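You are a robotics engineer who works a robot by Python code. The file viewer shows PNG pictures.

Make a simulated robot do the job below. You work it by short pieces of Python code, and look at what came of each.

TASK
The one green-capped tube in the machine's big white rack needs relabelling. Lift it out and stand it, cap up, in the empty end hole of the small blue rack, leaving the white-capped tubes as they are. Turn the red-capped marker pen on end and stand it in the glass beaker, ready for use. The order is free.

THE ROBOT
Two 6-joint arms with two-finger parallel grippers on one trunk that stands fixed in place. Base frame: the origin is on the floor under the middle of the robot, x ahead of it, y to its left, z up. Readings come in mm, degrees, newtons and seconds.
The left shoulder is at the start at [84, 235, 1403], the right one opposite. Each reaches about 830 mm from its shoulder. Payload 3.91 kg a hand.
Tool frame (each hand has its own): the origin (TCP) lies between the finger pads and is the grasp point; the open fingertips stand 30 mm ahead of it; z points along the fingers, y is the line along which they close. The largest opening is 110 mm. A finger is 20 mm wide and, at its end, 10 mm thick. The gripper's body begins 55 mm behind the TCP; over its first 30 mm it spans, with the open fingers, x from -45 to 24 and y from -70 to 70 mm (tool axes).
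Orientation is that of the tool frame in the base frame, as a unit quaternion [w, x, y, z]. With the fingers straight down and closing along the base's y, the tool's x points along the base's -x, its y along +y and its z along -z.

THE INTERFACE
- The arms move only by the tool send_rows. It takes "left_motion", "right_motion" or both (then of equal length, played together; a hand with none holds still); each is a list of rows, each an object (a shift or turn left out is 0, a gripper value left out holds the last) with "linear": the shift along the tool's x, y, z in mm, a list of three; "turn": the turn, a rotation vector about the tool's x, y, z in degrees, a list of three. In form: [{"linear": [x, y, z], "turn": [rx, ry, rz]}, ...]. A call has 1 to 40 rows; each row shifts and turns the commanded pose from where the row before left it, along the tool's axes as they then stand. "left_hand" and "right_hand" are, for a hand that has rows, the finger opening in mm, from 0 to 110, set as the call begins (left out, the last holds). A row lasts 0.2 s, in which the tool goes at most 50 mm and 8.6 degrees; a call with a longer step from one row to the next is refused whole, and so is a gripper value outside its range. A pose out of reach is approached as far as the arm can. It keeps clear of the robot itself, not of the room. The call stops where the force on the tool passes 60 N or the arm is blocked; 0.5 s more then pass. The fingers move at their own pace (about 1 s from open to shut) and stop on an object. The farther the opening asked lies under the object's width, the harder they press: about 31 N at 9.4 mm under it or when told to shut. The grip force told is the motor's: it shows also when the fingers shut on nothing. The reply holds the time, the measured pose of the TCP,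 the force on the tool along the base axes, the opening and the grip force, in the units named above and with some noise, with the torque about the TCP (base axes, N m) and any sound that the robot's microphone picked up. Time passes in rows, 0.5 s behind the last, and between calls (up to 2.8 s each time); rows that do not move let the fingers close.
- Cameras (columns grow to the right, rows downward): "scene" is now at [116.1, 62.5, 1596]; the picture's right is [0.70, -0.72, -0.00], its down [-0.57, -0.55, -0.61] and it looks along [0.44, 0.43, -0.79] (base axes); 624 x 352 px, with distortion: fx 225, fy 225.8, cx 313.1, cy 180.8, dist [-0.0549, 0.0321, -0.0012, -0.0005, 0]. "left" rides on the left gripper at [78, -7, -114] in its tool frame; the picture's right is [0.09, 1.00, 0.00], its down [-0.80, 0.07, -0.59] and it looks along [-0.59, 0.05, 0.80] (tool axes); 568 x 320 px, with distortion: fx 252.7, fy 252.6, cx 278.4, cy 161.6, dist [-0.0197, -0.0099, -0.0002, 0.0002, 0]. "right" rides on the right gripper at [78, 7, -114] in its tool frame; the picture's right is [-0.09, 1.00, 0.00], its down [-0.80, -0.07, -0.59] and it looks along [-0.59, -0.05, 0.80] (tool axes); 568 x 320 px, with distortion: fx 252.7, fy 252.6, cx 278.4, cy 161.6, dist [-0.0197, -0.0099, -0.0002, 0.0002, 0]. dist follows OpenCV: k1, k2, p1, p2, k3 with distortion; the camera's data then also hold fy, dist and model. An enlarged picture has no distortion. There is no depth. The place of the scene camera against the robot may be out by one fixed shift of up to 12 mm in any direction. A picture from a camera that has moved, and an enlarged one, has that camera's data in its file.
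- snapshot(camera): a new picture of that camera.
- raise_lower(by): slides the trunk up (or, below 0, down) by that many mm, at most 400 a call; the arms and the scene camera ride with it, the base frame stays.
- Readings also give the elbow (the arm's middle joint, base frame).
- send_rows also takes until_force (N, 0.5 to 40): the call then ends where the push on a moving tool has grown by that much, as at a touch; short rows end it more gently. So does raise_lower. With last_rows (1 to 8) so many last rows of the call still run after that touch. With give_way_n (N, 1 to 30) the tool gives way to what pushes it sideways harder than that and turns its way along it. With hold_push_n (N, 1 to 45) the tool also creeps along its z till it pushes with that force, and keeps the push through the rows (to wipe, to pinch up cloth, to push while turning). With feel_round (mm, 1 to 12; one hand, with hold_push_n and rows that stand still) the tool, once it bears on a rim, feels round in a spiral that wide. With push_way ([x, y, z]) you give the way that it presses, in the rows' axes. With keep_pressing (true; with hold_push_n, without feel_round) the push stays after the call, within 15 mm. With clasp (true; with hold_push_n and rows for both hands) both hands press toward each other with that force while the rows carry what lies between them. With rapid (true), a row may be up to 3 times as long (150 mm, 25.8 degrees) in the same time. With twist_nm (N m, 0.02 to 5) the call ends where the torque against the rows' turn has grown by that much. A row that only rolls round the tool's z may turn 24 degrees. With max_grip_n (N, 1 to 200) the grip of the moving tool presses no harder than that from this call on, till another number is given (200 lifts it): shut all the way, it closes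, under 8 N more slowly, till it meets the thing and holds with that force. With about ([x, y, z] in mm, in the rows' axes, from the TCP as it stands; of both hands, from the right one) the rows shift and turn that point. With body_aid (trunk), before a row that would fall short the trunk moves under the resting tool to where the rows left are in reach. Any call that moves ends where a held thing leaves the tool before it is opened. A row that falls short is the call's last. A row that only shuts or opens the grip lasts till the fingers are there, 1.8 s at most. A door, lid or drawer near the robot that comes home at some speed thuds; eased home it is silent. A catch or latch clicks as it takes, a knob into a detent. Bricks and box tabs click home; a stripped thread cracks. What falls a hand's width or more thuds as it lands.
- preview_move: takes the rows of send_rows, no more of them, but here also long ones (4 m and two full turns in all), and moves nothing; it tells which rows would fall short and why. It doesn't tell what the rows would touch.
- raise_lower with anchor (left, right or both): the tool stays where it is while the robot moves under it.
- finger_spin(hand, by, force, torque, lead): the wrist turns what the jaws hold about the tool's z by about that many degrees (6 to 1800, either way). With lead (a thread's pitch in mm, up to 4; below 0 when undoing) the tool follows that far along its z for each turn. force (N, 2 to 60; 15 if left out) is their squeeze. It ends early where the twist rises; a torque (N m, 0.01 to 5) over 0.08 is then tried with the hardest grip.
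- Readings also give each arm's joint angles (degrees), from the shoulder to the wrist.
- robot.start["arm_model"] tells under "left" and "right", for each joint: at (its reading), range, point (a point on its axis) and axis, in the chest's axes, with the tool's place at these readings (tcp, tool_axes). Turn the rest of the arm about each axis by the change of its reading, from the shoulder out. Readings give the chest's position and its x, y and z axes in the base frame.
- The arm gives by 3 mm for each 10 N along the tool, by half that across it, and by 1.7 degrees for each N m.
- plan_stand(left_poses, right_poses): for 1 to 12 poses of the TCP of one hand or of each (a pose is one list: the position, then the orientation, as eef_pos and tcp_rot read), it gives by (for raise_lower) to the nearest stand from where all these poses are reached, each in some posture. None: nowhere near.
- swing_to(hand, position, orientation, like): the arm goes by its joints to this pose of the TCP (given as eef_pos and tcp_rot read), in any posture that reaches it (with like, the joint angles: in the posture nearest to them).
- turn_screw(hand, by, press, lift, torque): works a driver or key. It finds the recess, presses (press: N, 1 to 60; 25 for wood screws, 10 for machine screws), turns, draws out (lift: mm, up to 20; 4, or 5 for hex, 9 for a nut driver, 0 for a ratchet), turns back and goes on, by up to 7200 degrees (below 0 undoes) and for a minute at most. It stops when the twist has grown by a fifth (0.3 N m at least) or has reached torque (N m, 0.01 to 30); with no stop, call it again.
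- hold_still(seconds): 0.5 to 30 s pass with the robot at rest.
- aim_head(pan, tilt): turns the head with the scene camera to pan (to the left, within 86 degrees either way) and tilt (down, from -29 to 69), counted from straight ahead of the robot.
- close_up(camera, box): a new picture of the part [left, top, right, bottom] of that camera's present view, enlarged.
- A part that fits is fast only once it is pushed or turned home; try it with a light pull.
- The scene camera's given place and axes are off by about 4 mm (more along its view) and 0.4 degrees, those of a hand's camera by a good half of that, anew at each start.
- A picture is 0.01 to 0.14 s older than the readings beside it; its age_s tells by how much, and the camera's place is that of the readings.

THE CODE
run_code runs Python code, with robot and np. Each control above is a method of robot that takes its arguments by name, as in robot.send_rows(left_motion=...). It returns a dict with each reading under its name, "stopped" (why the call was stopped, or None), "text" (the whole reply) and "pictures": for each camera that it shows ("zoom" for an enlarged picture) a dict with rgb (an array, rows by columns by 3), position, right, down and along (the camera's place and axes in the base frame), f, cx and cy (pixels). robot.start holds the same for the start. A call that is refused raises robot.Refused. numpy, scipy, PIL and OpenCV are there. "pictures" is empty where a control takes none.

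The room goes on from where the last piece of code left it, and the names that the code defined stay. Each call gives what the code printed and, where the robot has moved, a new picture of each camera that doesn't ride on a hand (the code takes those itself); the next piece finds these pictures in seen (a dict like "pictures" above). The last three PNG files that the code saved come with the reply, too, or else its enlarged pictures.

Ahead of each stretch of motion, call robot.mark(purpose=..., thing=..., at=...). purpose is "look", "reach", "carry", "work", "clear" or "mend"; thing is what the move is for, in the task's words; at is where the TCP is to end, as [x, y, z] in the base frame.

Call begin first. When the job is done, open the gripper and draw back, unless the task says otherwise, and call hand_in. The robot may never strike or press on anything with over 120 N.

Request:
begin()

```text
The code runs in /workdir/runs/start0.
time: 0.0
left_eef_pos: [401.6, 461.2, 1193.9]
left_tcp_rot: [-0.001, 0.0, 1.0, -0.001]
left_ft_force: [-0.3, 0.4, -0.7]
left_torque: [0.04, -0.01, -0.02]
left_grip_width: 110.2
left_gripper_force: 0.0
left_joint angles: [11.2, 72.6, 0.0, 114.2, 78.6, -106.8, 26.9]
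left_elbow: [141.6, 564.7, 1305.0]
right_eef_pos: [598.1, 52.1, 1150.0]
right_tcp_rot: [-0.001, 0.0, 1.0, -0.001]
right_ft_force: [0.5, -0.8, 0.1]
right_torque: [0.03, 0.05, 0.01]
right_grip_width: 109.9
right_gripper_force: 0.1
right_joint angles: [58.9, -19.9, 0.0, 59.9, -4.8, -116.0, 26.8]
right_elbow: [352.6, -74.1, 1230.9]
trunk travel left (down, up): [-898.0, 42.0]
chest position: [6.5, 4.9, 1402.3]
chest axes: [[1.0, 0.0, -0.004], [0.0, 1.0, -0.0028], [0.004, 0.0028, 1.0]]
head pan, tilt: [44.1, 51.9]
at 0 s; pictures: scene
```

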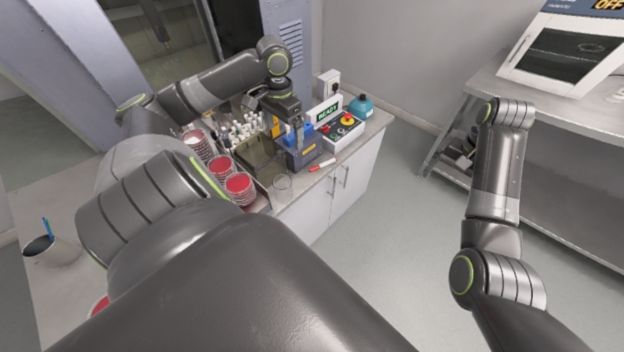

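```python
from PIL import Image
import cv2
print(robot.start.keys())
print(robot.start['text'])
print(robot.start['arm_model'])
for k,v in robot.start['pictures'].items():
    print(k,{a:b for a,b in v.items() if a!='rgb'})
def save(p,name,scale=1):
    im=Image.fromarray(np.asarray(p['rgb']).astype(np.uint8))
    if scale!=1: im=im.resize((int(im.width*scale),int(im.height*scale)),Image.LANCZOS)
    im.save(name)
r=robot.close_up(camera='scene',box=[170,80,400,230])
print(r['text']); z0=r['pictures']['zoom']; save(z0,'z0.png')
print({a:b for a,b in z0.items() if a!='rgb'}, z0['rgb'].shape)
L0=robot.snapshot(camera='left')['pictures']['left']; save(L0,'L0.png',2)
R0=robot.snapshot(camera='right')['pictures']['right']; save(R0,'R0.png',2)
print({a:b for a,b in L0.items() if a!='rgb'})
```

```text
dict_keys(['stopped', 'text', 'time', 'left_eef_pos', 'left_tcp_rot', 'left_ft_force', 'left_torque', 'left_grip_width', 'left_gripper_force', 'left_joint angles', 'left_elbow', 'right_eef_pos', 'right_tcp_rot', 'right_ft_force', 'right_torque', 'right_grip_width', 'right_gripper_force', 'right_joint angles', 'right_elbow', 'trunk travel left (down, up)', 'chest position', 'chest axes', 'head pan, tilt', 'pictures', 'arm_model'])
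time: 0.0
left_eef_pos: [401.6, 461.2, 1193.9]
left_tcp_rot: [-0.001, 0.0, 1.0, -0.001]
left_ft_force: [-0.3, 0.4, -0.7]
left_torque: [0.04, -0.01, -0.02]
left_grip_width: 110.2
left_gripper_force: 0.0
left_joint angles: [11.2, 72.6, 0.0, 114.2, 78.6, -106.8, 26.9]
left_elbow: [141.6, 564.7, 1305.0]
right_eef_pos: [598.1, 52.1, 1150.0]
right_tcp_rot: [-0.001, 0.0, 1.0, -0.001]
right_ft_force: [0.5, -0.8, 0.1]
right_torque: [0.03, 0.05, 0.01]
right_grip_width: 109.9
right_gripper_force: 0.1
right_joint angles: [58.9, -19.9, 0.0, 59.9, -4.8, -116.0, 26.8]
right_elbow: [352.6, -74.1, 1230.9]
trunk travel left (down, up): [-898.0, 42.0]
chest position: [6.5, 4.9, 1402.3]
chest axes: [[1.0, 0.0, -0.004], [0.0, 1.0, -0.0028], [0.004, 0.0028, 1.0]]
head pan, tilt: [44.1, 51.9]
{'left': {'at': [11.24, 72.59, 0.0, 114.22, 78.62, -106.84, 26.94], 'range': [[-66.0, 170.0], [-23.0, 147.0], [0.0, 0.0], [2.0, 144.0], [-164.0, 164.0], [-115.0, 115.0], [-172.0, 172.0]], 'point': [[74.4, 161.1, 0.9], [77.8, 231.0, 1.5], [88.7, 331.0, -28.6], [133.7, 563.4, -94.9], [222.6, 540.0, -71.4], [390.5, 454.2, -13.6], [390.8, 454.4, -68.6]], 'axis': [[0.001, -0.9682, -0.2501], [0.9801, -0.0487, 0.1926], [0.0, 0.0, 0.0], [0.1695, -0.3007, -0.9385], [-0.8512, 0.4352, -0.2932], [-0.4534, -0.8913, -0.0066], [-0.0062, -0.0043, 1.0]], 'slides': [False, False, False, False, False, False, False], 'tcp': [391.7, 455.0, -203.6], 'tool_axes': [[-1.0, 0.0005, -0.0062], [0.0005, 1.0, 0.0043], [0.0062, 0.0043, -1.0]]}, 'right': {'at': [58.94, -19.88, 0.0, 59.89, -4.84, -115.97, 26.82], 'range': [[-66.0, 170.0], [-23.0, 147.0], [0.0, 0.0], [2.0, 144.0], [-164.0, 164.0], [-115.0, 115.0], [-172.0, 172.0]], 'point': [[74.5, -168.9, 0.0], [89.3, -236.8, 8.0], [163.9, -190.6, -49.6], [348.2, -78.4, -167.3], [429.6,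 -35.6, -143.9], [587.4, 43.8, -56.1], [587.7, 44.1, -111.1]], 'axis': [[-0.001, -0.9696, 0.2447], [-0.5127, -0.2096, -0.8326], [0.0, 0.0, 0.0], [0.4818, -0.8729, -0.0769], [0.8, 0.4024, 0.445], [0.45, -0.893, -0.0014], [0.0064, 0.0048, -1.0]], 'slides': [False, False, False, False, False, False, False], 'tcp': [588.6, 44.7, -246.1], 'tool_axes': [[-1.0, 0.0013, -0.0064], [0.0013, 1.0, 0.0049], [0.0064, 0.0048, -1.0]]}}
scene {'position': array([ 116.1,   62.5, 1596. ]), 'right': array([ 0.6965, -0.7176, -0.0008]), 'down': array([-0.567 , -0.5497, -0.6134]), 'along': array([ 0.4398,  0.4277, -0.7897]), 'f': 225.0, 'cx': 313.1, 'cy': 180.8, 'fy': 225.8, 'dist': array([-0.0549,  0.0321, -0.0012, -0.0005,  0.    ]), 'model': 'radial', 'age_s': 0.053}
right {'position': array([ 521.1,   57.5, 1265.7]), 'right': array([ 8.810e-02,  9.961e-01, -7.000e-04]), 'down': array([ 0.8016, -0.0704,  0.5936]), 'along': array([ 0.5913, -0.0528, -0.8047]), 'f': 252.7, 'cx': 278.4, 'cy': 161.6, 'fy': 252.6, 'dist': array([-0.0197, -0.0099, -0.0002,  0.0002,  0.    ]), 'model': 'radial', 'age_s': 0.047}
left {'position': array([ 323.9,  454.3, 1305.2]), 'right': array([-0.0879,  0.9962, -0.0024]), 'down': array([0.8026, 0.0723, 0.5922]), 'along': array([ 0.59  ,  0.0502, -0.8058]), 'f': 252.7, 'cx': 278.4, 'cy': 161.6, 'fy': 252.6, 'dist': array([-0.0197, -0.0099, -0.0002,  0.0002,  0.    ]), 'model': 'radial', 'age_s': 0.029}
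2.30 times; it has an f, cx and cy of its own
{'position': array([ 116.1,   62.5, 1596. ]), 'right': array([ 0.6965, -0.7176, -0.0008]), 'down': array([-0.567 , -0.5497, -0.6134]), 'along': array([ 0.4398,  0.4277, -0.7897]), 'f': 516.8, 'cx': 378.1, 'cy': 235.0, 'age_s': 0.053} (350, 624, 3)
{'position': array([ 323.9,  454.3, 1305.2]), 'right': array([-0.0879,  0.9962, -0.0024]), 'down': array([0.8026, 0.0723, 0.5922]), 'along': array([ 0.59  ,  0.0502, -0.8058]), 'f': 252.7, 'cx': 278.4, 'cy': 161.6, 'fy': 252.6, 'dist': array([-0.0197, -0.0099, -0.0002,  0.0002,  0.    ]), 'model': 'radial', 'age_s': 0.029}
at 0 s; pictures: z0.png, L0.png, R0.png
```

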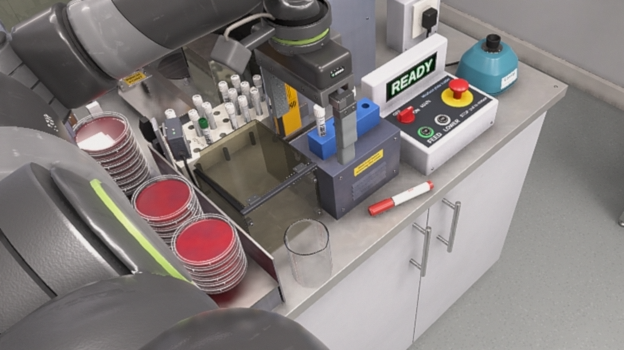

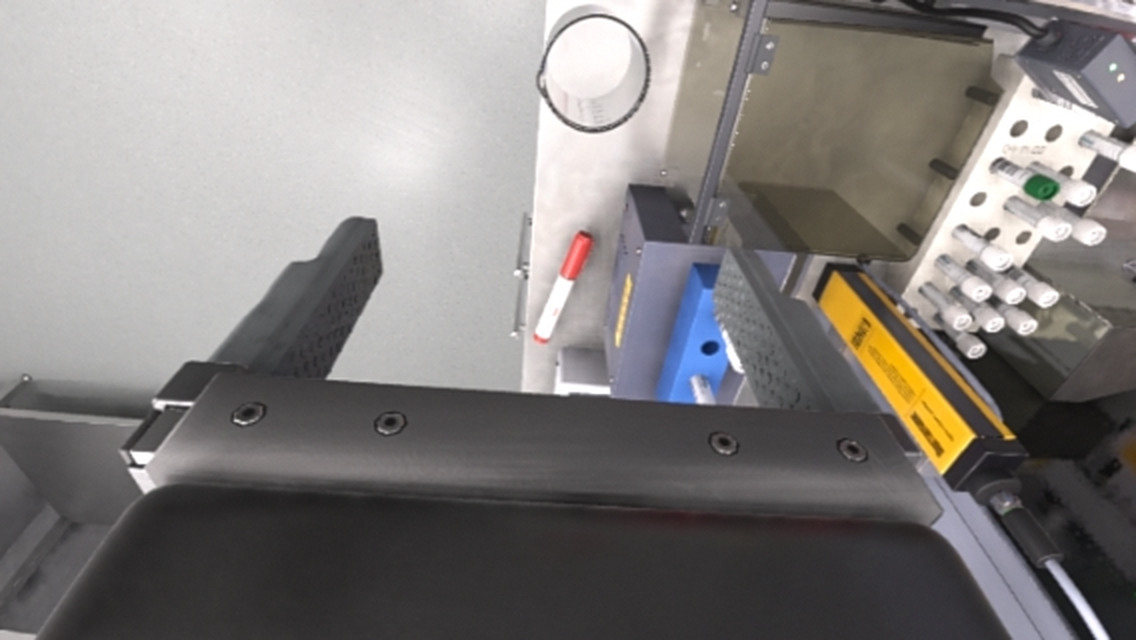

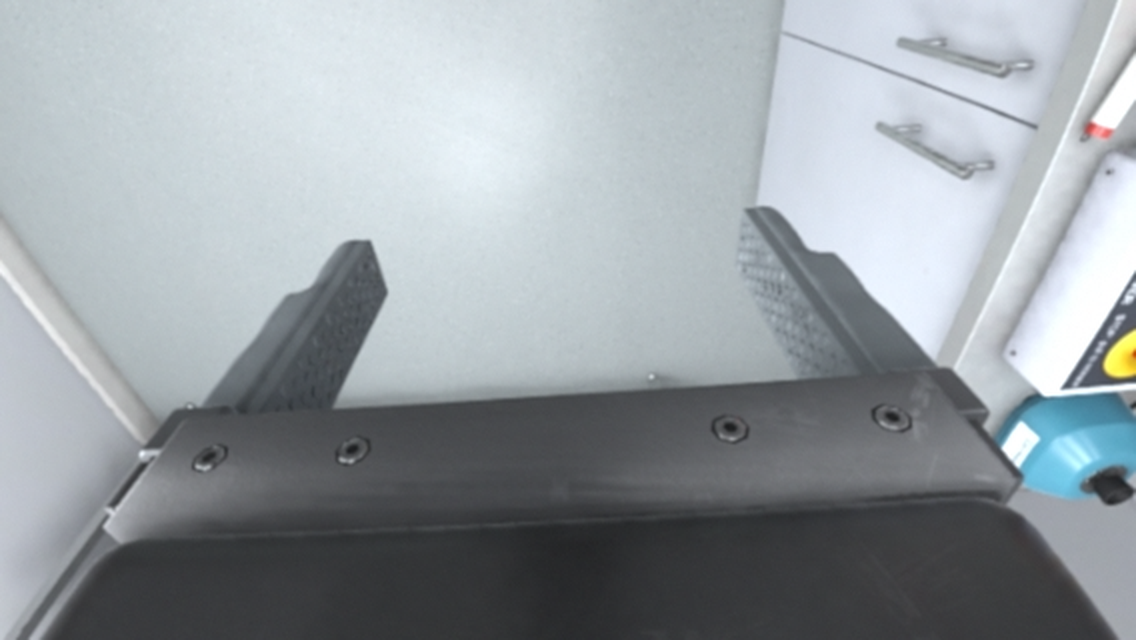

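```python
def cu(cam,box,name,scale=2):
    p=robot.close_up(camera=cam,box=box)['pictures']['zoom']; save(p,name,scale); print(name,p['rgb'].shape,p['f'],p['cx'],p['cy']); return p
zA=cu('scene',[200,100,290,151],'zA.png')
zB=cu('scene',[260,110,350,161],'zB.png')
zC=cu('scene',[255,152,345,203],'zC.png')
```

```text
zA.png (350, 624, 3) 1517.0 776.8 550.6
zB.png (350, 624, 3) 1539.4 367.8 485.4
zC.png (350, 624, 3) 1544.4 402.2 197.7
at 0 s; pictures: zA.png, zB.png, zC.png
```

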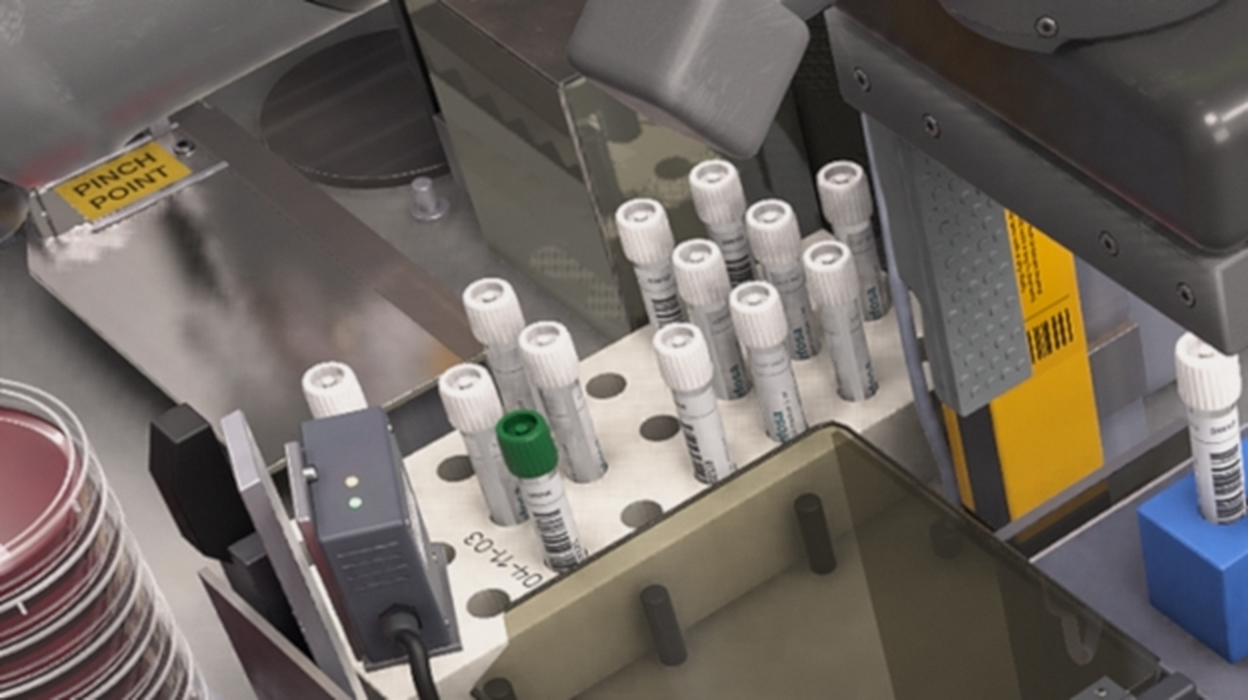

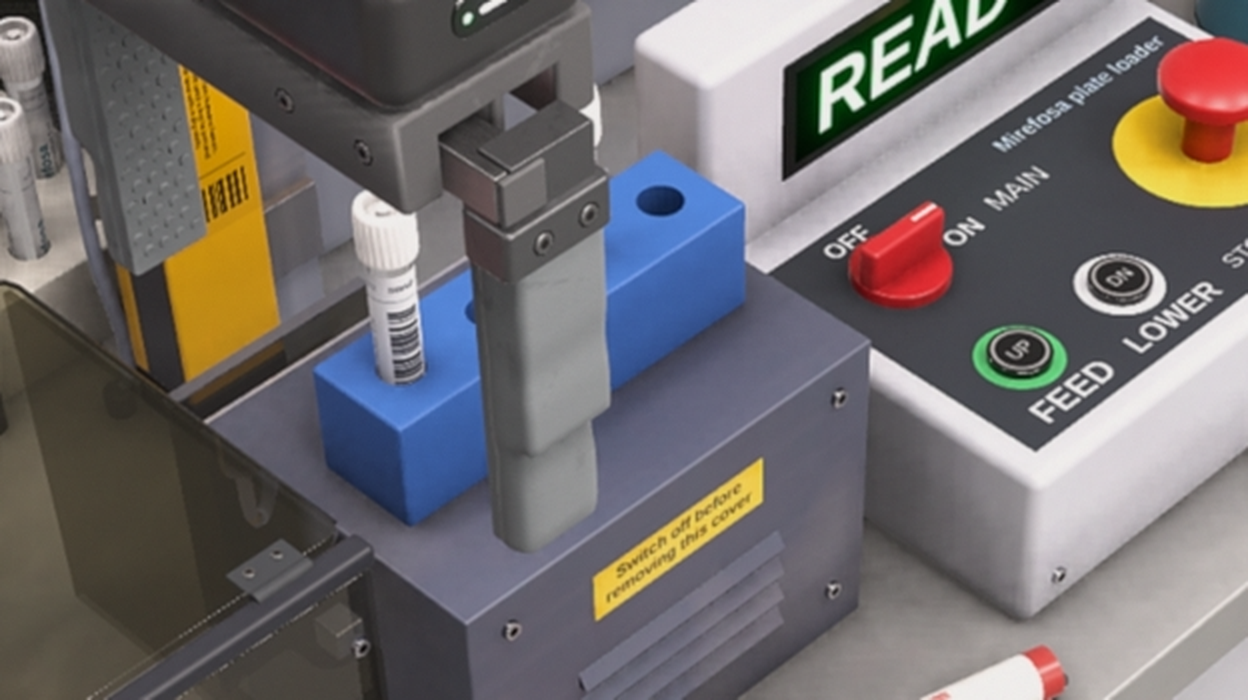

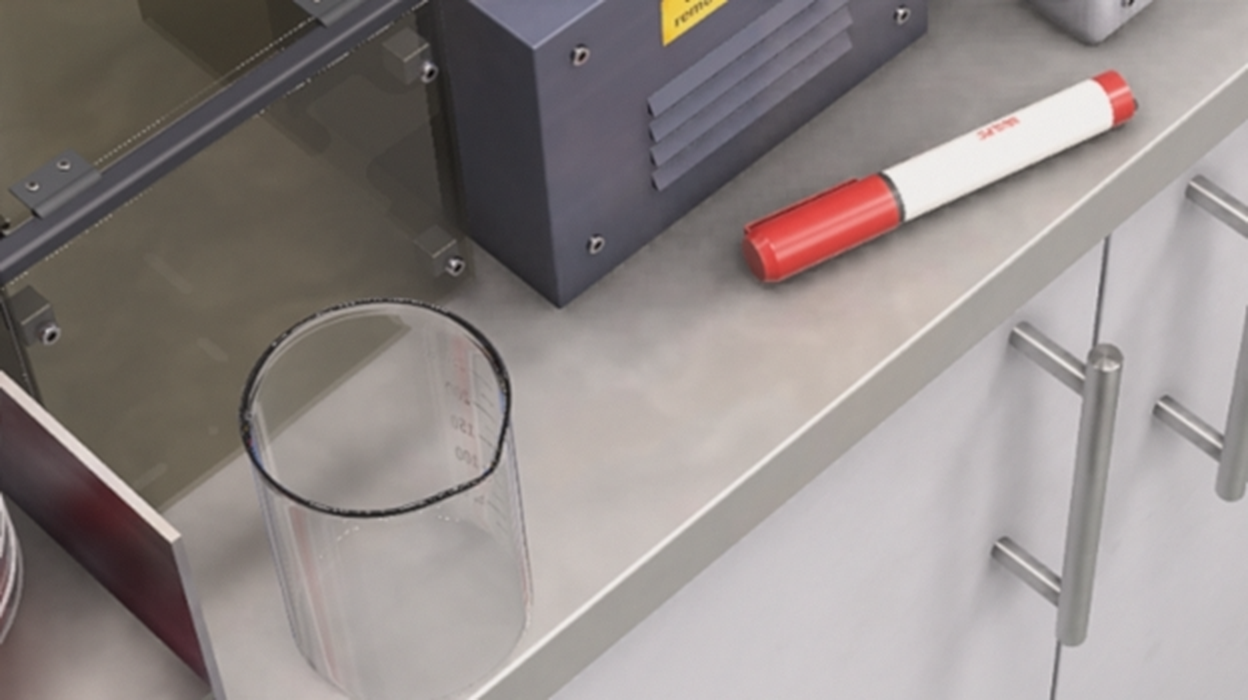

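```python
lA=cu('left',[408,30,568,190],'lA.png')
lB=cu('left',[250,100,410,210],'lB.png')
lC=cu('left',[240,0,380,80],'lC.png')
```

```text
lA.png (319, 568, 3) 471.2 -23.8 263.2
lB.png (319, 568, 3) 727.9 134.0 178.6
lC.png (319, 568, 3) 981.2 159.3 636.7
at 0 s; pictures: lA.png, lB.png, lC.png
```

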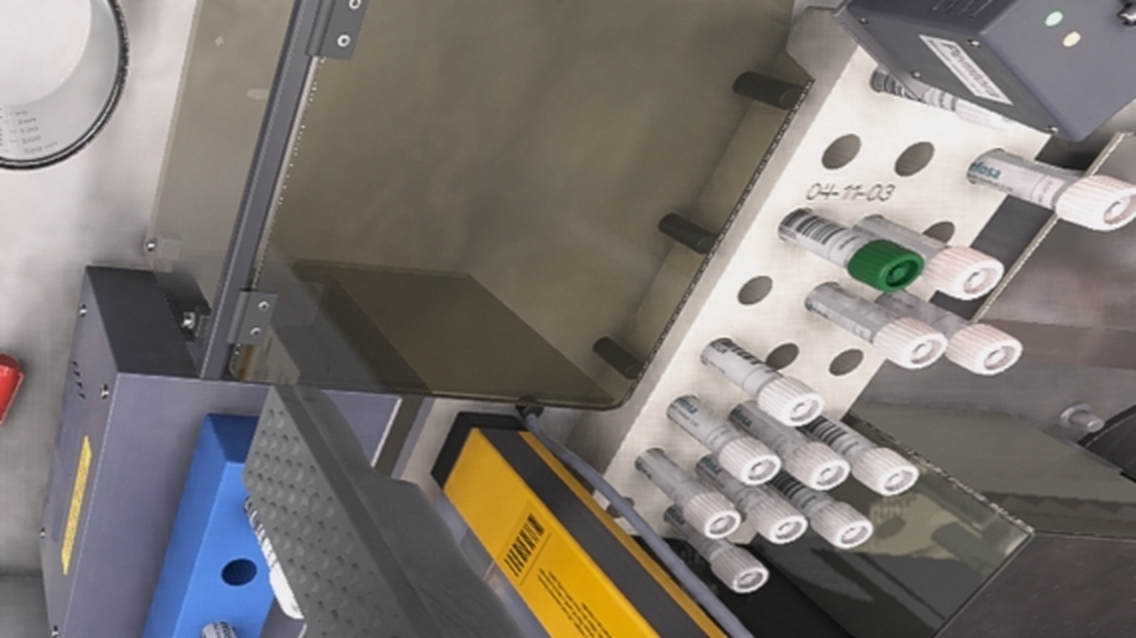

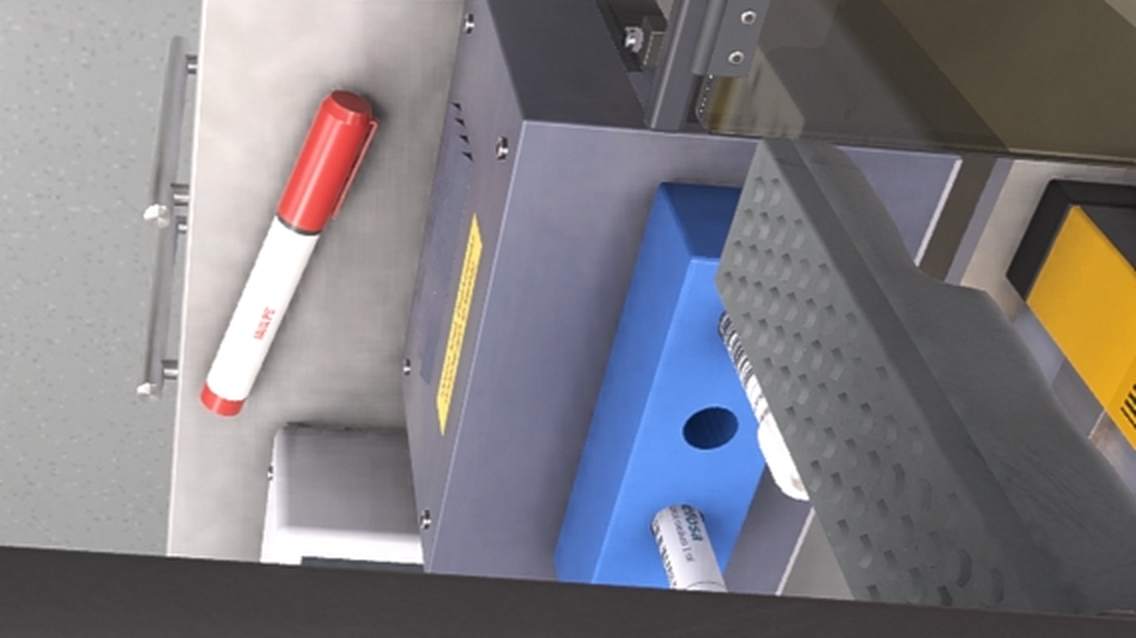

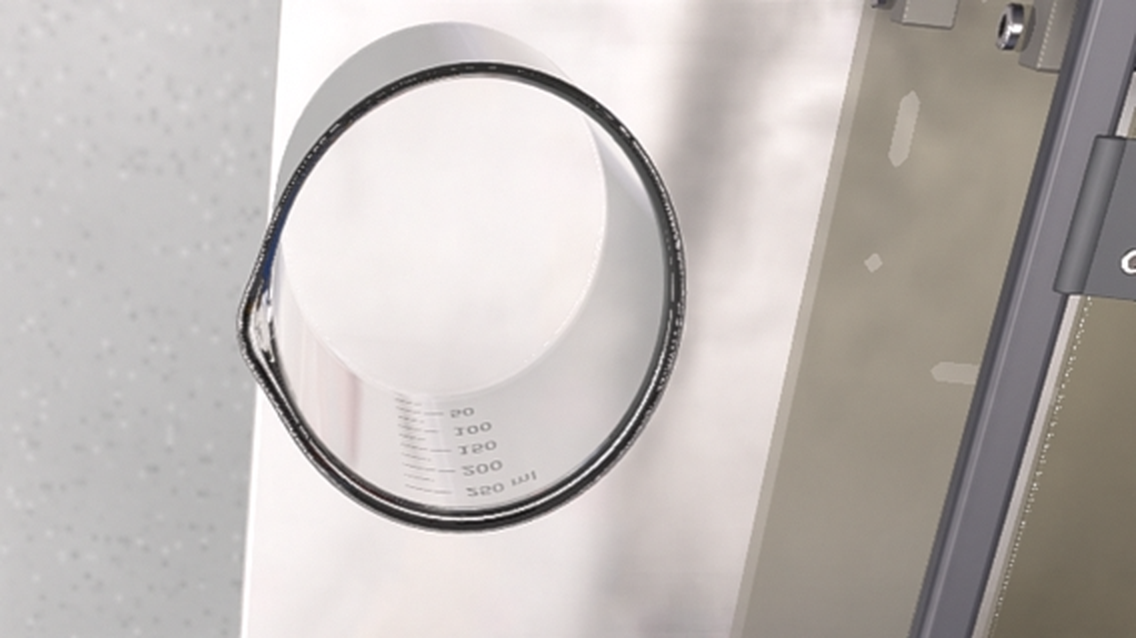

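```python
from scipy.spatial.transform import Rotation as Rot
np.set_printoptions(precision=1,suppress=True)
def ray(p,u,v,s=2):
    u=(u+0.5)/s-0.5; v=(v+0.5)/s-0.5
    if 'dist' in p:
        K=np.array([[p['f'],0,p['cx']],[0,p.get('fy',p['f']),p['cy']],[0,0,1]])
        x,y=cv2.undistortPoints(np.array([[[u,v]]],float),K,np.array(p['dist']))[0,0]
    else:
        x=(u-p['cx'])/p['f']; y=(v-p['cy'])/p['f']
    d=x*np.array(p['right'])+y*np.array(p['down'])+np.array(p['along'])
    return np.array(p['position'],float),d/np.linalg.norm(d)
def tri(*rs):
    A=np.zeros((3,3));b=np.zeros(3)
    for o,d in rs:
        M=np.eye(3)-np.outer(d,d);A+=M;b+=M@o
    X=np.linalg.solve(A,b)
    return X,[round(float(np.linalg.norm(np.cross(X-o,d))),1) for o,d in rs]
def onz(r,z):
    o,d=r; return o+d*(z-o[2])/d[2]
def proj(p,X,s=2):
    d=np.array(X,float)-p['position']
    x=d@p['right']/(d@p['along']); y=d@p['down']/(d@p['along'])
    if 'dist' in p:
        k1,k2,p1,p2,k3=p['dist']; r2=x*x+y*y; k=1+k1*r2+k2*r2*r2
        x,y=x*k+2*p1*x*y+p2*(r2+2*x*x), y*k+p1*(r2+2*y*y)+2*p2*x*y
    u=p['f']*x+p['cx']; v=p.get('fy',p['f'])*y+p['cy']
    return np.array([(u+.5)*s-.5,(v+.5)*s-.5])
pts={
'green top':(ray(zA,521,427),ray(lA,901,270)),
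'white behind green':(ray(zA,465,381),ray(lA,981,275)),
'white diag':(ray(zA,544,338),ray(lA,925,349)),
'white diag back':(ray(zA,488,295),ray(lA,1000,354)),
'white front2':(ray(zA,679,341),ray(lA,803,408)),
'white front3':(ray(zA,755,298),ray(lA,762,467)),
'white front4':(ray(zA,827,258),ray(lA,721,523)),
'hole next':(ray(zA,642,515),ray(lA,755,290)),
'hole prev':(ray(zA,489,603),ray(lA,841,152)),
'hole mid':(ray(zA,660,428),ray(lA,783,357)),
'hole back':(ray(zA,606,385),ray(lA,846,362)),
'box corner top':(ray(zB,468,625),ray(lB,524,122)),
'box corner top C':(ray(zC,535,49),ray(lB,524,122)),
'box corner bot':(ray(zC,560,307),ray(lA,87,266)),
'blue corner top':(ray(zB,402,431),ray(lB,692,259)),
'blue corner bot':(ray(zB,411,526),ray(lB,661,183)),
'screw1':(ray(zB,512,630),ray(lB,502,148)),
'screw2':(ray(zB,839,398),ray(lB,426,519)),
'screw3':(ray(zB,834,590),ray(lB,406,367)),
'screw4':(ray(zC,596,243),ray(lB,468,23)),
'marker capend':(ray(zC,758,258),ray(lB,349,101)),
'marker band':(ray(zC,893,196),ray(lB,299,224)),
'marker tail':(ray(zC,1124,95),ray(lB,221,405)),
'cover corner':(ray(zA,835,424),ray(lA,620,408)),
'led1':(ray(zA,352,482),ray(lA,1072,39)),
'led2':(ray(zA,355,503),ray(lA,1053,18)),
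'hinge screw':(ray(zC,64,163),ray(lA,343,41)),
}
for k,v in pts.items(): print(k,*tri(*v))
```

```text
green top [ 406.5  760.8 1019.7] [1.9, 1.9]
white behind green [ 405.3  785.4 1022.3] [2.8, 2.8]
white diag [ 424.6  766.9 1037.7] [2.3, 2.3]
white diag back [ 426.   798.1 1034. ] [3.6, 3.6]
white front2 [ 440.   719.8 1055.4] [0.4, 0.4]
white front3 [ 452.1  698.  1074.8] [2.6, 2.6]
white front4 [ 483.3  712.8 1061.6] [4.4, 4.4]
hole next [434.4 764.3 968.1] [0.1, 0.1]
hole prev [387.1 782.4 950.5] [1.5, 1.5]
hole mid [451.9 772.  987.3] [0.2, 0.2]
hole back [446.8 786.3 998.1] [1.2, 1.2]
box corner top [486.  529.3 986.1] [4.4, 4.4]
box corner top C [485.8 529.3 986.2] [4.2, 4.2]
box corner bot [485.1 529.2 876.8] [4.2, 4.2]
blue corner top [ 498.8  565.6 1024.5] [5.0, 5.0]
blue corner bot [497.6 565.2 990.8] [4.8, 4.8]
screw1 [500.1 528.  974.2] [4.8, 4.8]
screw2 [640.  532.1 964.4] [6.0, 6.0]
screw3 [637.5 530.3 886.7] [6.0, 6.0]
screw4 [499.8 527.5 895. ] [4.4, 4.4]
marker capend [536.5 496.6 880.9] [5.3, 5.3]
marker band [585.9 486.  877. ] [5.1, 5.1]
marker tail [673.4 465.6 869.8] [5.3, 5.3]
cover corner [ 454.2  675.9 1041.7] [3.2, 3.2]
led1 [ 337.9  711.4 1069.5] [3.1, 3.1]
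led2 [ 334.3  704.3 1069. ] [3.1, 3.1]
hinge screw [ 361.5  564.4 1015.2] [1.4, 1.4]
at 0 s; pictures: none, as the robot has not moved
```

```python
zD=cu('scene',[40,0,340,170],'zD.png')
zE=cu('scene',[170,85,330,175],'zE.png')
rA=cu('right',[420,0,568,130],'rA.png')
```

```text
zD.png (350, 624, 3) 454.6 562.2 371.3
zE.png (350, 624, 3) 861.2 558.5 372.2
rA.png (319, 568, 3) 560.5 -136.0 389.6
at 0 s; pictures: zD.png, zE.png, rA.png
```

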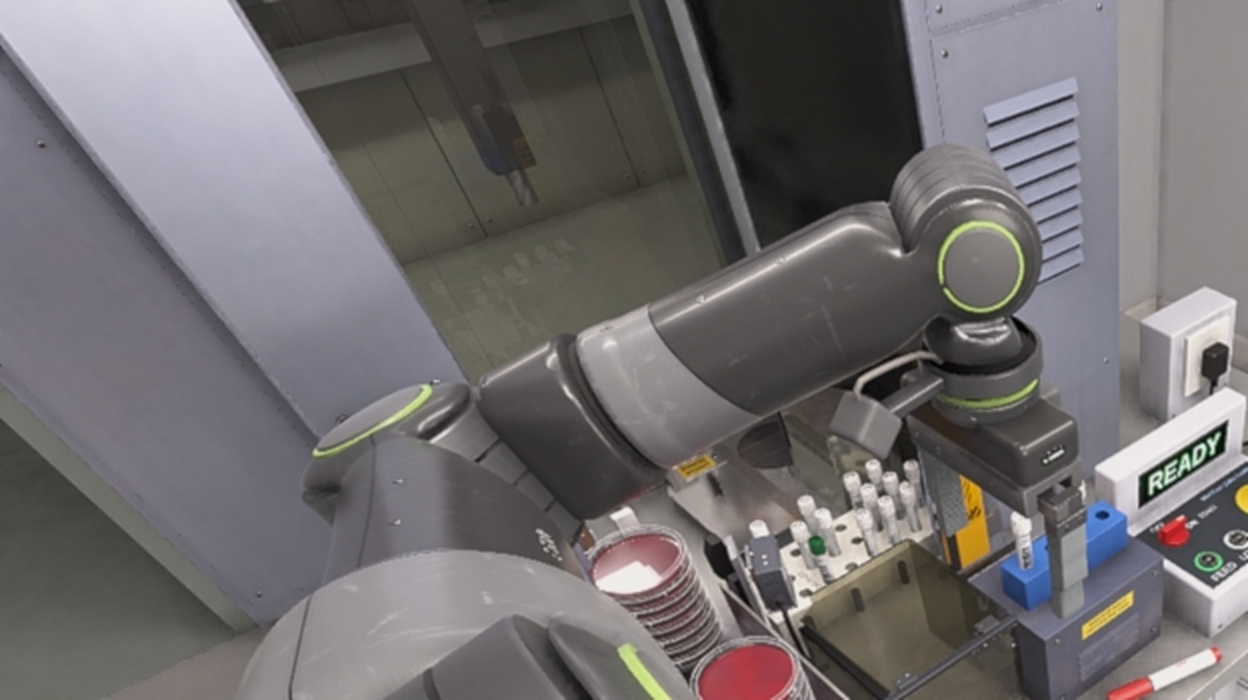

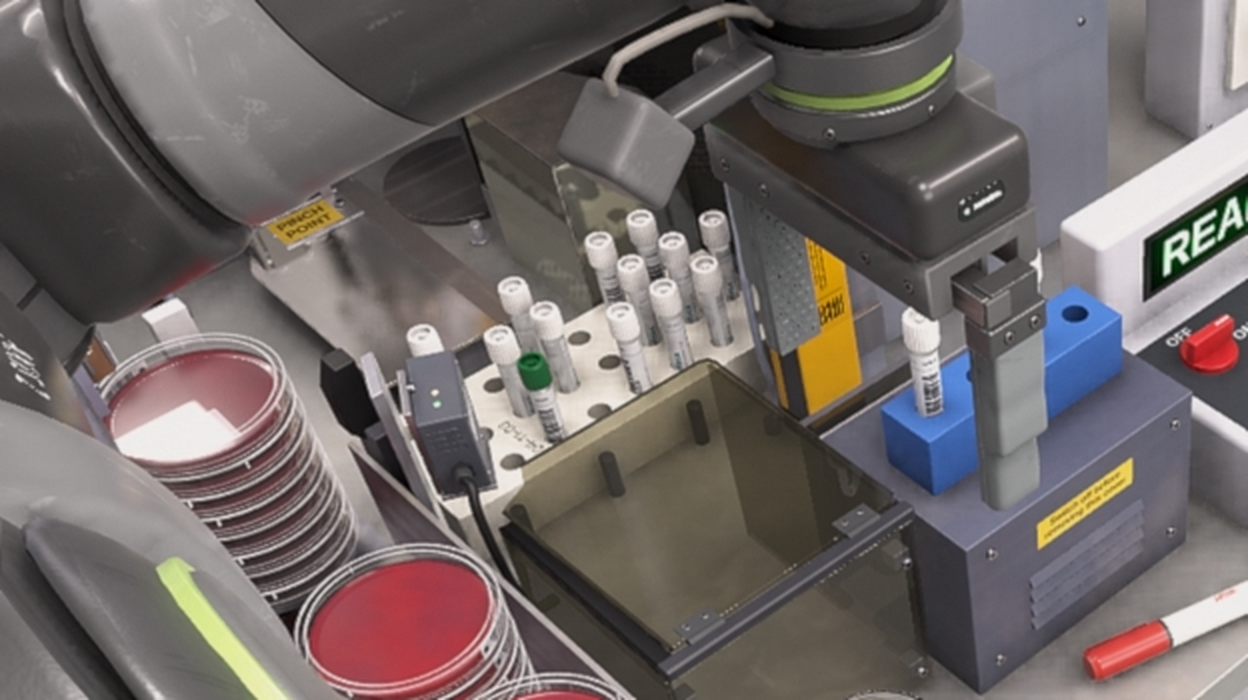

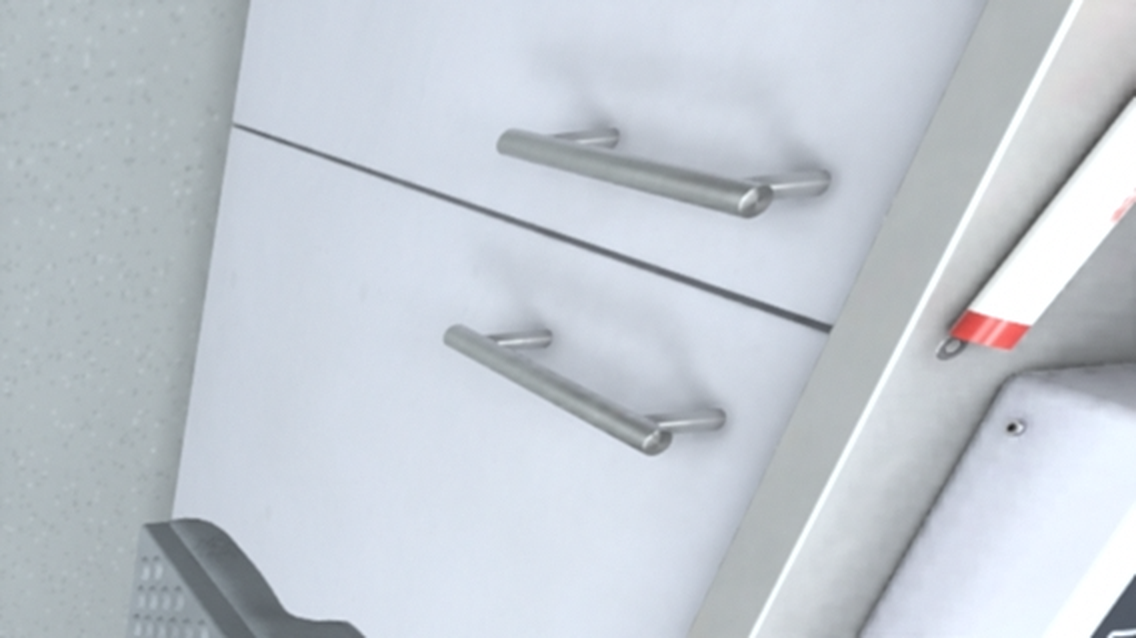

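```python
from scipy.optimize import least_squares
for p in (z0,zA,zB,zC,zD,zE): p['cam']='scene'
for p in (L0,lA,lB,lC): p['cam']='left'
for p in (R0,rA): p['cam']='right'
obs={
'green':[(zA,521,427),(lA,901,270)],
'w1':[(zA,465,381),(lA,981,275)],
'w2':[(zA,544,338),(lA,925,349)],
'w3':[(zA,488,295),(lA,1000,354)],
'w4':[(zA,679,341),(lA,803,408)],
'w5':[(zA,755,298),(lA,762,467)],
'w6':[(zA,827,258),(lA,721,523)],
'w7':[(zA,841,177),(lA,751,577)],
'w8':[(zA,327,380),(lA,1118,206)],
'h1':[(zA,642,515),(lA,755,290)],
'h2':[(zA,489,603),(lA,841,152)],
'h3':[(zA,660,428),(lA,783,357)],
'h4':[(zA,606,385),(lA,846,362)],
'boxT':[(zB,468,625),(lB,524,122),(zC,535,49)],
'boxB':[(zC,560,307),(lA,87,266)],
'blueT':[(zB,402,431),(lB,692,259)],
'blueB':[(zB,411,526),(lB,661,183)],
's1':[(zB,512,630),(lB,502,148)],
's2':[(zB,839,398),(lB,426,519)],
's3':[(zB,834,590),(lB,406,367)],
's4':[(zC,596,243),(lB,468,23)],
'led1':[(zA,352,482),(lA,1072,39)],
'led2':[(zA,355,503),(lA,1053,18)],
'hinge':[(zC,64,163),(lA,343,41)],
'g1':[(zA,861,78),(L0,852,449)],
'g2':[(zA,930,125),(L0,724,443)],
'g3':[(zA,1108,242),(L0,391,423)],
'g4':[(zA,1185,294),(L0,248,413)],
'hd1':[(rA,755,201),(lB,155,213),(zC,1104,357)],
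'hd2':[(rA,655,441),(lB,148,389)],
'cs':[(rA,1015,427),(zB,1060,575),(lB,270,472)],
}
samez=[['green','w1','w2','w3','w4','w5','w6','w7','w8'],['h1','h2','h3','h4'],['boxT','blueB'],['s1','s2'],['s3','s4'],['hd1','hd2'],['g1','g2','g3','g4']]
cams=['scene','left','right']
CAL={c:np.zeros(6) for c in cams}
def corr(p,cal=None):
    c=(cal or CAL)[p['cam']]
    R=np.array([p['right'],p['down'],p['along']]).T
    q=dict(p); q['position']=p['position']+R@c[:3]
    R2=R@Rot.from_rotvec(np.radians(c[3:])).as_matrix()
    q['right'],q['down'],q['along']=R2.T
    return q
def bundle(obs,samez,extra=None):
    names=list(obs)
    X0=np.array([tri(*[ray(corr(p),u,v) for p,u,v in obs[n]])[0] for n in names])
    def res(x):
        cal={c:x[6*i:6*i+6] for i,c in enumerate(cams)}
        X=dict(zip(names,x[18:].reshape(-1,3)))
        r=[]; cache={}
        for n in names:
            for p,u,v in obs[n]:
                if id(p) not in cache: cache[id(p)]=corr(p,cal)
                r+=list((proj(cache[id(p)],X[n])-[u,v])/1.5)
        for c in cams:
            s=(8,0.4) if c=='scene' else (2,0.25)
            r+=list(cal[c][:3]/s[0])+list(cal[c][3:]/s[1])
        for g in samez:
            z=np.array([X[n][2] for n in g]); r+=list((z-z.mean())/0.5)
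        if extra: r+=extra(X)
        return np.array(r)
    s=least_squares(res,np.r_[np.concatenate([CAL[c] for c in cams]),X0.ravel()],loss='soft_l1')
    cov=np.linalg.inv(s.jac.T@s.jac); sd=np.sqrt(np.diag(cov))
    for i,c in enumerate(cams):
        CAL[c]=s.x[6*i:6*i+6]; print(c,np.round(CAL[c],2).tolist(),np.round(sd[6*i:6*i+6],2).tolist())
    X=dict(zip(names,s.x[18:].reshape(-1,3)))
    for i,n in enumerate(names): print(n,X[n],sd[18+3*i:21+3*i],[ (proj(corr(p),X[n])-[u,v]).round(1).tolist() for p,u,v in obs[n]])
    return X
def extra(X):
    r=list((X['boxT'][:2]-X['boxB'][:2])/0.5)+list((X['blueT'][:2]-X['blueB'][:2])/0.5)+list((X['s1'][:2]-X['s4'][:2])/0.5)+list((X['s2'][:2]-X['s3'][:2])/0.5)
    r+=[((X['g1'][1]+X['g4'][1])/2-461.3)/0.7,((X['g2'][1]+X['g3'][1])/2-461.3)/0.7]+[(X[g][0]-(401.6-24))/1.5 for g in ('g1','g2','g3','g4')]
    return r
X=bundle(obs,samez,extra)
```

```text
scene [-4.57, 2.11, 5.31, -0.31, -0.15, -0.28] [2.46, 2.98, 5.59, 0.2, 0.19, 0.2]
left [1.96, -0.82, -5.05, -0.19, -0.03, 0.06] [0.6, 1.62, 2.58, 0.19, 0.18, 0.2]
right [0.08, -0.31, 0.76, 0.04, -0.05, -0.02] [1.93, 1.83, 2.04, 0.22, 0.24, 0.22]
green [424.6 831.3 956.8] [2.2 5.  4.7] [[-0.3, -0.0], [-0.2, 0.1]]
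w1 [424.2 863.5 956.9] [2.3 5.4 4.8] [[-2.1, 0.4], [-0.9, 1.3]]
w2 [455.  863.5 956.8] [2.4 5.4 4.8] [[-0.3, -0.3], [-0.4, -0.1]]
w3 [454.6 895.5 956.8] [2.5 5.7 4.8] [[-0.7, -0.0], [-0.5, 0.3]]
w4 [485.2 831.  956.8] [2.5 5.  4.8] [[-0.2, -0.6], [-0.5, -0.5]]
w5 [515.5 831.4 956.8] [2.7 5.1 4.8] [[-1.3, -0.1], [-1.2, 0.6]]
w6 [545.6 831.1 956.8] [3.  5.  4.8] [[0.6, -0.3], [0.4, -0.8]]
w7 [575.9 863.8 956.8] [3.3 5.5 4.8] [[-0.7, 0.0], [-0.6, 0.5]]
w8 [394.3 894.9 956.7] [2.2 5.7 4.7] [[1.6, 0.3], [1.2, -0.2]]
h1 [456.6 834.5 897.9] [2.4 5.1 5.2] [[0.6, 0.0], [0.5, -0.3]]
h2 [396.  834.7 897.9] [2.2 5.  5.1] [[0.4, 0.4], [0.6, 0.1]]
h3 [487.2 867.4 897.9] [2.7 5.5 5.2] [[0.5, -0.3], [0.2, -0.6]]
h4 [487.3 899.5 897.9] [2.7 5.8 5.2] [[0.9, 0.4], [1.1, -0.0]]
boxT [485.1 534.5 976.2] [1.5 1.4 3.5] [[-0.5, -0.5], [-0.2, -1.5], [0.4, -1.1]]
boxB [485.  534.7 863.6] [1.6 1.6 4.3] [[0.3, -0.1], [-0.5, 0.1]]
blueT [ 499.9  573.3 1012.8] [1.6 1.7 3.3] [[-0.0, 0.1], [0.5, -0.2]]
blueB [499.7 573.6 976.5] [1.6 1.7 3.5] [[1.0, 0.9], [0.3, 0.2]]
s1 [499.5 533.  964.4] [1.6 1.5 3.6] [[-0.1, -0.0], [-0.3, 0.1]]
s2 [633.6 533.1 964.4] [2.6 1.7 3.6] [[0.7, -0.1], [-0.1, -0.1]]
s3 [633.7 532.9 883.1] [2.6 1.8 4.1] [[-0.3, 0.2], [0.5, -0.1]]
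s4 [499.6 532.9 883. ] [1.6 1.6 4.1] [[-0.0, -0.4], [0.1, -0.3]]
led1 [ 338.1  742.3 1041.8] [1.7 3.5 3.7] [[-0.5, -0.4], [-0.4, -0.1]]
led2 [ 334.1  734.1 1041.7] [1.7 3.4 3.6] [[0.3, 0.2], [0.2, 0.1]]
hinge [360.5 575.8 996.1] [1.3 1.7 3.5] [[0.6, -0.1], [0.4, -0.4]]
g1 [ 377.8  506.8 1257.9] [0.9 0.9 2.7] [[0.0, 0.4], [0.2, 0.3]]
g2 [ 377.8  486.3 1257.8] [0.8 0.7 2.7] [[-0.0, -0.8], [-0.2, -0.5]]
g3 [ 378.   436.3 1257.9] [0.8 0.6 2.7] [[-0.1, 0.1], [-0.0, 0.1]]
g4 [ 377.8  415.5 1257.9] [0.8 0.8 2.7] [[-0.1, 0.3], [0.1, 0.2]]
hd1 [630.2 435.7 794.7] [2.6 1.8 4.7] [[-0.1, 0.3], [1.3, 0.6], [0.1, 1.9]]
hd2 [722.3 435.4 794.3] [3.3 1.9 4.7] [[0.6, -0.5], [-0.8, 1.0]]
cs [691.4 487.6 880.5] [3.  1.9 4.1] [[-0.4, 0.1], [-1.8, 0.0], [-0.7, 0.8]]
at 0 s; pictures: none, as the robot has not moved
```

```python
def cr(p,u,v,s=2): return ray(corr(p),u,v,s)
def onp(r,ax,val):
    o,d=r; return o+d*(val-o[ax])/d[ax]
ZB=863.6
P={
'marker capend':(cr(zC,758,258),cr(lB,349,101)),
'marker band':(cr(zC,890,198),cr(lB,301,217)),
'marker tail':(cr(zC,1122,96),cr(lB,222,402),cr(rA,982,339)),
'cover corner':(cr(zA,835,424),cr(lA,620,408)),
'yellow bot corner':(cr(zA,1008,525),cr(lA,474,428)),
'yellow bot corner2':(cr(zA,1102,465),cr(lA,444,489)),
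'scanner top corner':(cr(zA,382,408),cr(lA,1079,140)),
'rail corner':(cr(zB,399,126),cr(L0,222,374)),
'rail corner2':(cr(zB,405,214),cr(L0,222,374)),
}
for k,v in P.items(): print(k,*tri(*v))
print('end hole',onz(cr(zB,660,200),1012.8), onz(cr(zB,636,201),1012.8),onz(cr(zB,684,200),1012.8))
print('hole2',onz(cr(lB,710,428),1012.8),onz(cr(lB,682,430),1012.8),onz(cr(lB,738,426),1012.8))
print('blue corners',[onz(cr(zB,*q),1012.8) for q in [(402,431),(314,368),(658,150),(745,204)]])
print('box corners',[onz(cr(zB,*q),976.3) for q in [(468,625),(870,343),(207,421)]])
print('bench edge',[onz(cr(zC,*q),ZB) for q in [(472,697),(1245,62)]],[onz(cr(lB,*q),ZB) for q in [(203,0),(167,550)]])
print('beaker bottom',[onz(cr(lC,*q),ZB) for q in [(447,21),(440,394),(606,215),(277,200)]])
for z in (950,955,960,965):
    print(z,'rim',[onz(cr(lC,*q),z) for q in [(478,62),(455,531),(686,285)]],[onz(cr(zC,*q),z) for q in [(385,298),(370,517),(240,425),(512,395)]])
print('machine',[onz(cr(zD,*q),ZB) for q in [(265,625),(1115,455)]],onz(cr(zB,620,78),ZB))
print('ctrl box',onz(cr(zB,1026,619),ZB),onp(cr(zB,1030,485),1,488))
print('rail', [onp(cr(zB,*q),0,377.8) for q in [(399,126),(405,214)]],[onp(cr(L0,*q),0,377.8) for q in [(222,374),(143,470),(880,414),(940,520)]])
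lD=cu('left',[400,110,568,320],'lD.png'); lD['cam']='left'
zF=cu('scene',[225,70,325,160],'zF.png'); zF['cam']='scene'
zG=cu('scene',[170,120,300,220],'zG.png'); zG['cam']='scene'
```

```text
marker capend [535.1 500.3 872.5] [0.5, 0.5]
marker band [581.6 489.1 871. ] [0.5, 0.5]
marker tail [662.7 466.2 873.8] [1.4, 1.0, 0.8]
cover corner [478.3 730.1 985.3] [0.1, 0.1]
yellow bot corner [528.2 723.8 917.1] [0.0, 0.0]
yellow bot corner2 [566.2 723.7 917.3] [2.3, 2.3]
scanner top corner [ 361.   764.3 1041.1] [0.2, 0.2]
rail corner [ 378.8  411.1 1258.2] [6.3, 6.3]
rail corner2 [ 379.   406.7 1249. ] [0.0, 0.0]
end hole [ 618.8  593.2 1012.8] [ 613.5  597.9 1012.8] [ 623.7  588.2 1012.8]
hole2 [ 551.   591.6 1012.8] [ 552.3  584.4 1012.8] [ 549.7  598.7 1012.8]
blue corners [array([ 500. ,  573.4, 1012.8]), array([ 499.9,  610. , 1012.8]), array([ 634.7,  610.2, 1012.8]), array([ 634.9,  574.1, 1012.8])]
box corners [array([485.1, 534.2, 976.3]), array([647.7, 534.4, 976.3]), array([487.3, 649.2, 976.3])]
bench edge [array([373.6, 450.1, 863.6]), array([709.9, 451.7, 863.6])] [array([507.5, 450.1, 863.6]), array([752.7, 449.7, 863.6])]
beaker bottom [array([348.6, 482.1, 863.6]), array([415.1, 489. , 863.6]), array([378.7, 518.1, 863.6]), array([381.8, 451.8, 863.6])]
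950 rim [array([348. , 482.5, 950. ]), array([419., 488., 950.]), array([376.3, 521.1, 950. ])] [array([410.2, 515. , 950. ]), array([360.4, 463.1, 950. ]), array([355.9, 509.5, 950. ]), array([412. , 466.3, 950. ])]
955 rim [array([347.6, 482.1, 955. ]), array([417.6, 487.6, 955. ]), array([375.5, 520.1, 955. ])] [array([407.9, 511.5, 955. ]), array([358.5, 460. , 955. ]), array([354., 506., 955.]), array([409.6, 463.2, 955. ])]
960 rim [array([347.3, 481.7, 960. ]), array([416.2, 487.1, 960. ]), array([374.8, 519.2, 960. ])] [array([405.6, 508. , 960. ]), array([356.6, 456.9, 960. ]), array([352.1, 502.6, 960. ]), array([407.3, 460.1, 960. ])]
965 rim [array([346.9, 481.4, 965. ]), array([414.8, 486.7, 965. ]), array([374. , 518.3, 965. ])] [array([403.3, 504.5, 965. ]), array([354.6, 453.8, 965. ]), array([350.2, 499.1, 965. ]), array([405., 457., 965.])]
machine [array([ -42.7, 1262. ,  863.6]), array([849.1, 806.4, 863.6])] [789.7 792.  863.6]
ctrl box [682.6 492.  863.6] [672.1 488.  932.9]
rail [array([ 377.8,  404.4, 1269.2]), array([ 377.8,  405.2, 1250.5])] [array([ 377.8,  407.7, 1250.2]), array([ 377.8,  407.1, 1268.8]), array([ 377.8,  515.7, 1249.7]), array([ 377.8,  514. , 1269.8])]
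lD.png (319, 568, 3) 355.8 121.2 76.4
zF.png (350, 624, 3) 863.7 460.5 429.9
zG.png (350, 624, 3) 776.7 585.9 212.5
at 0 s; pictures: lD.png, zF.png, zG.png
```

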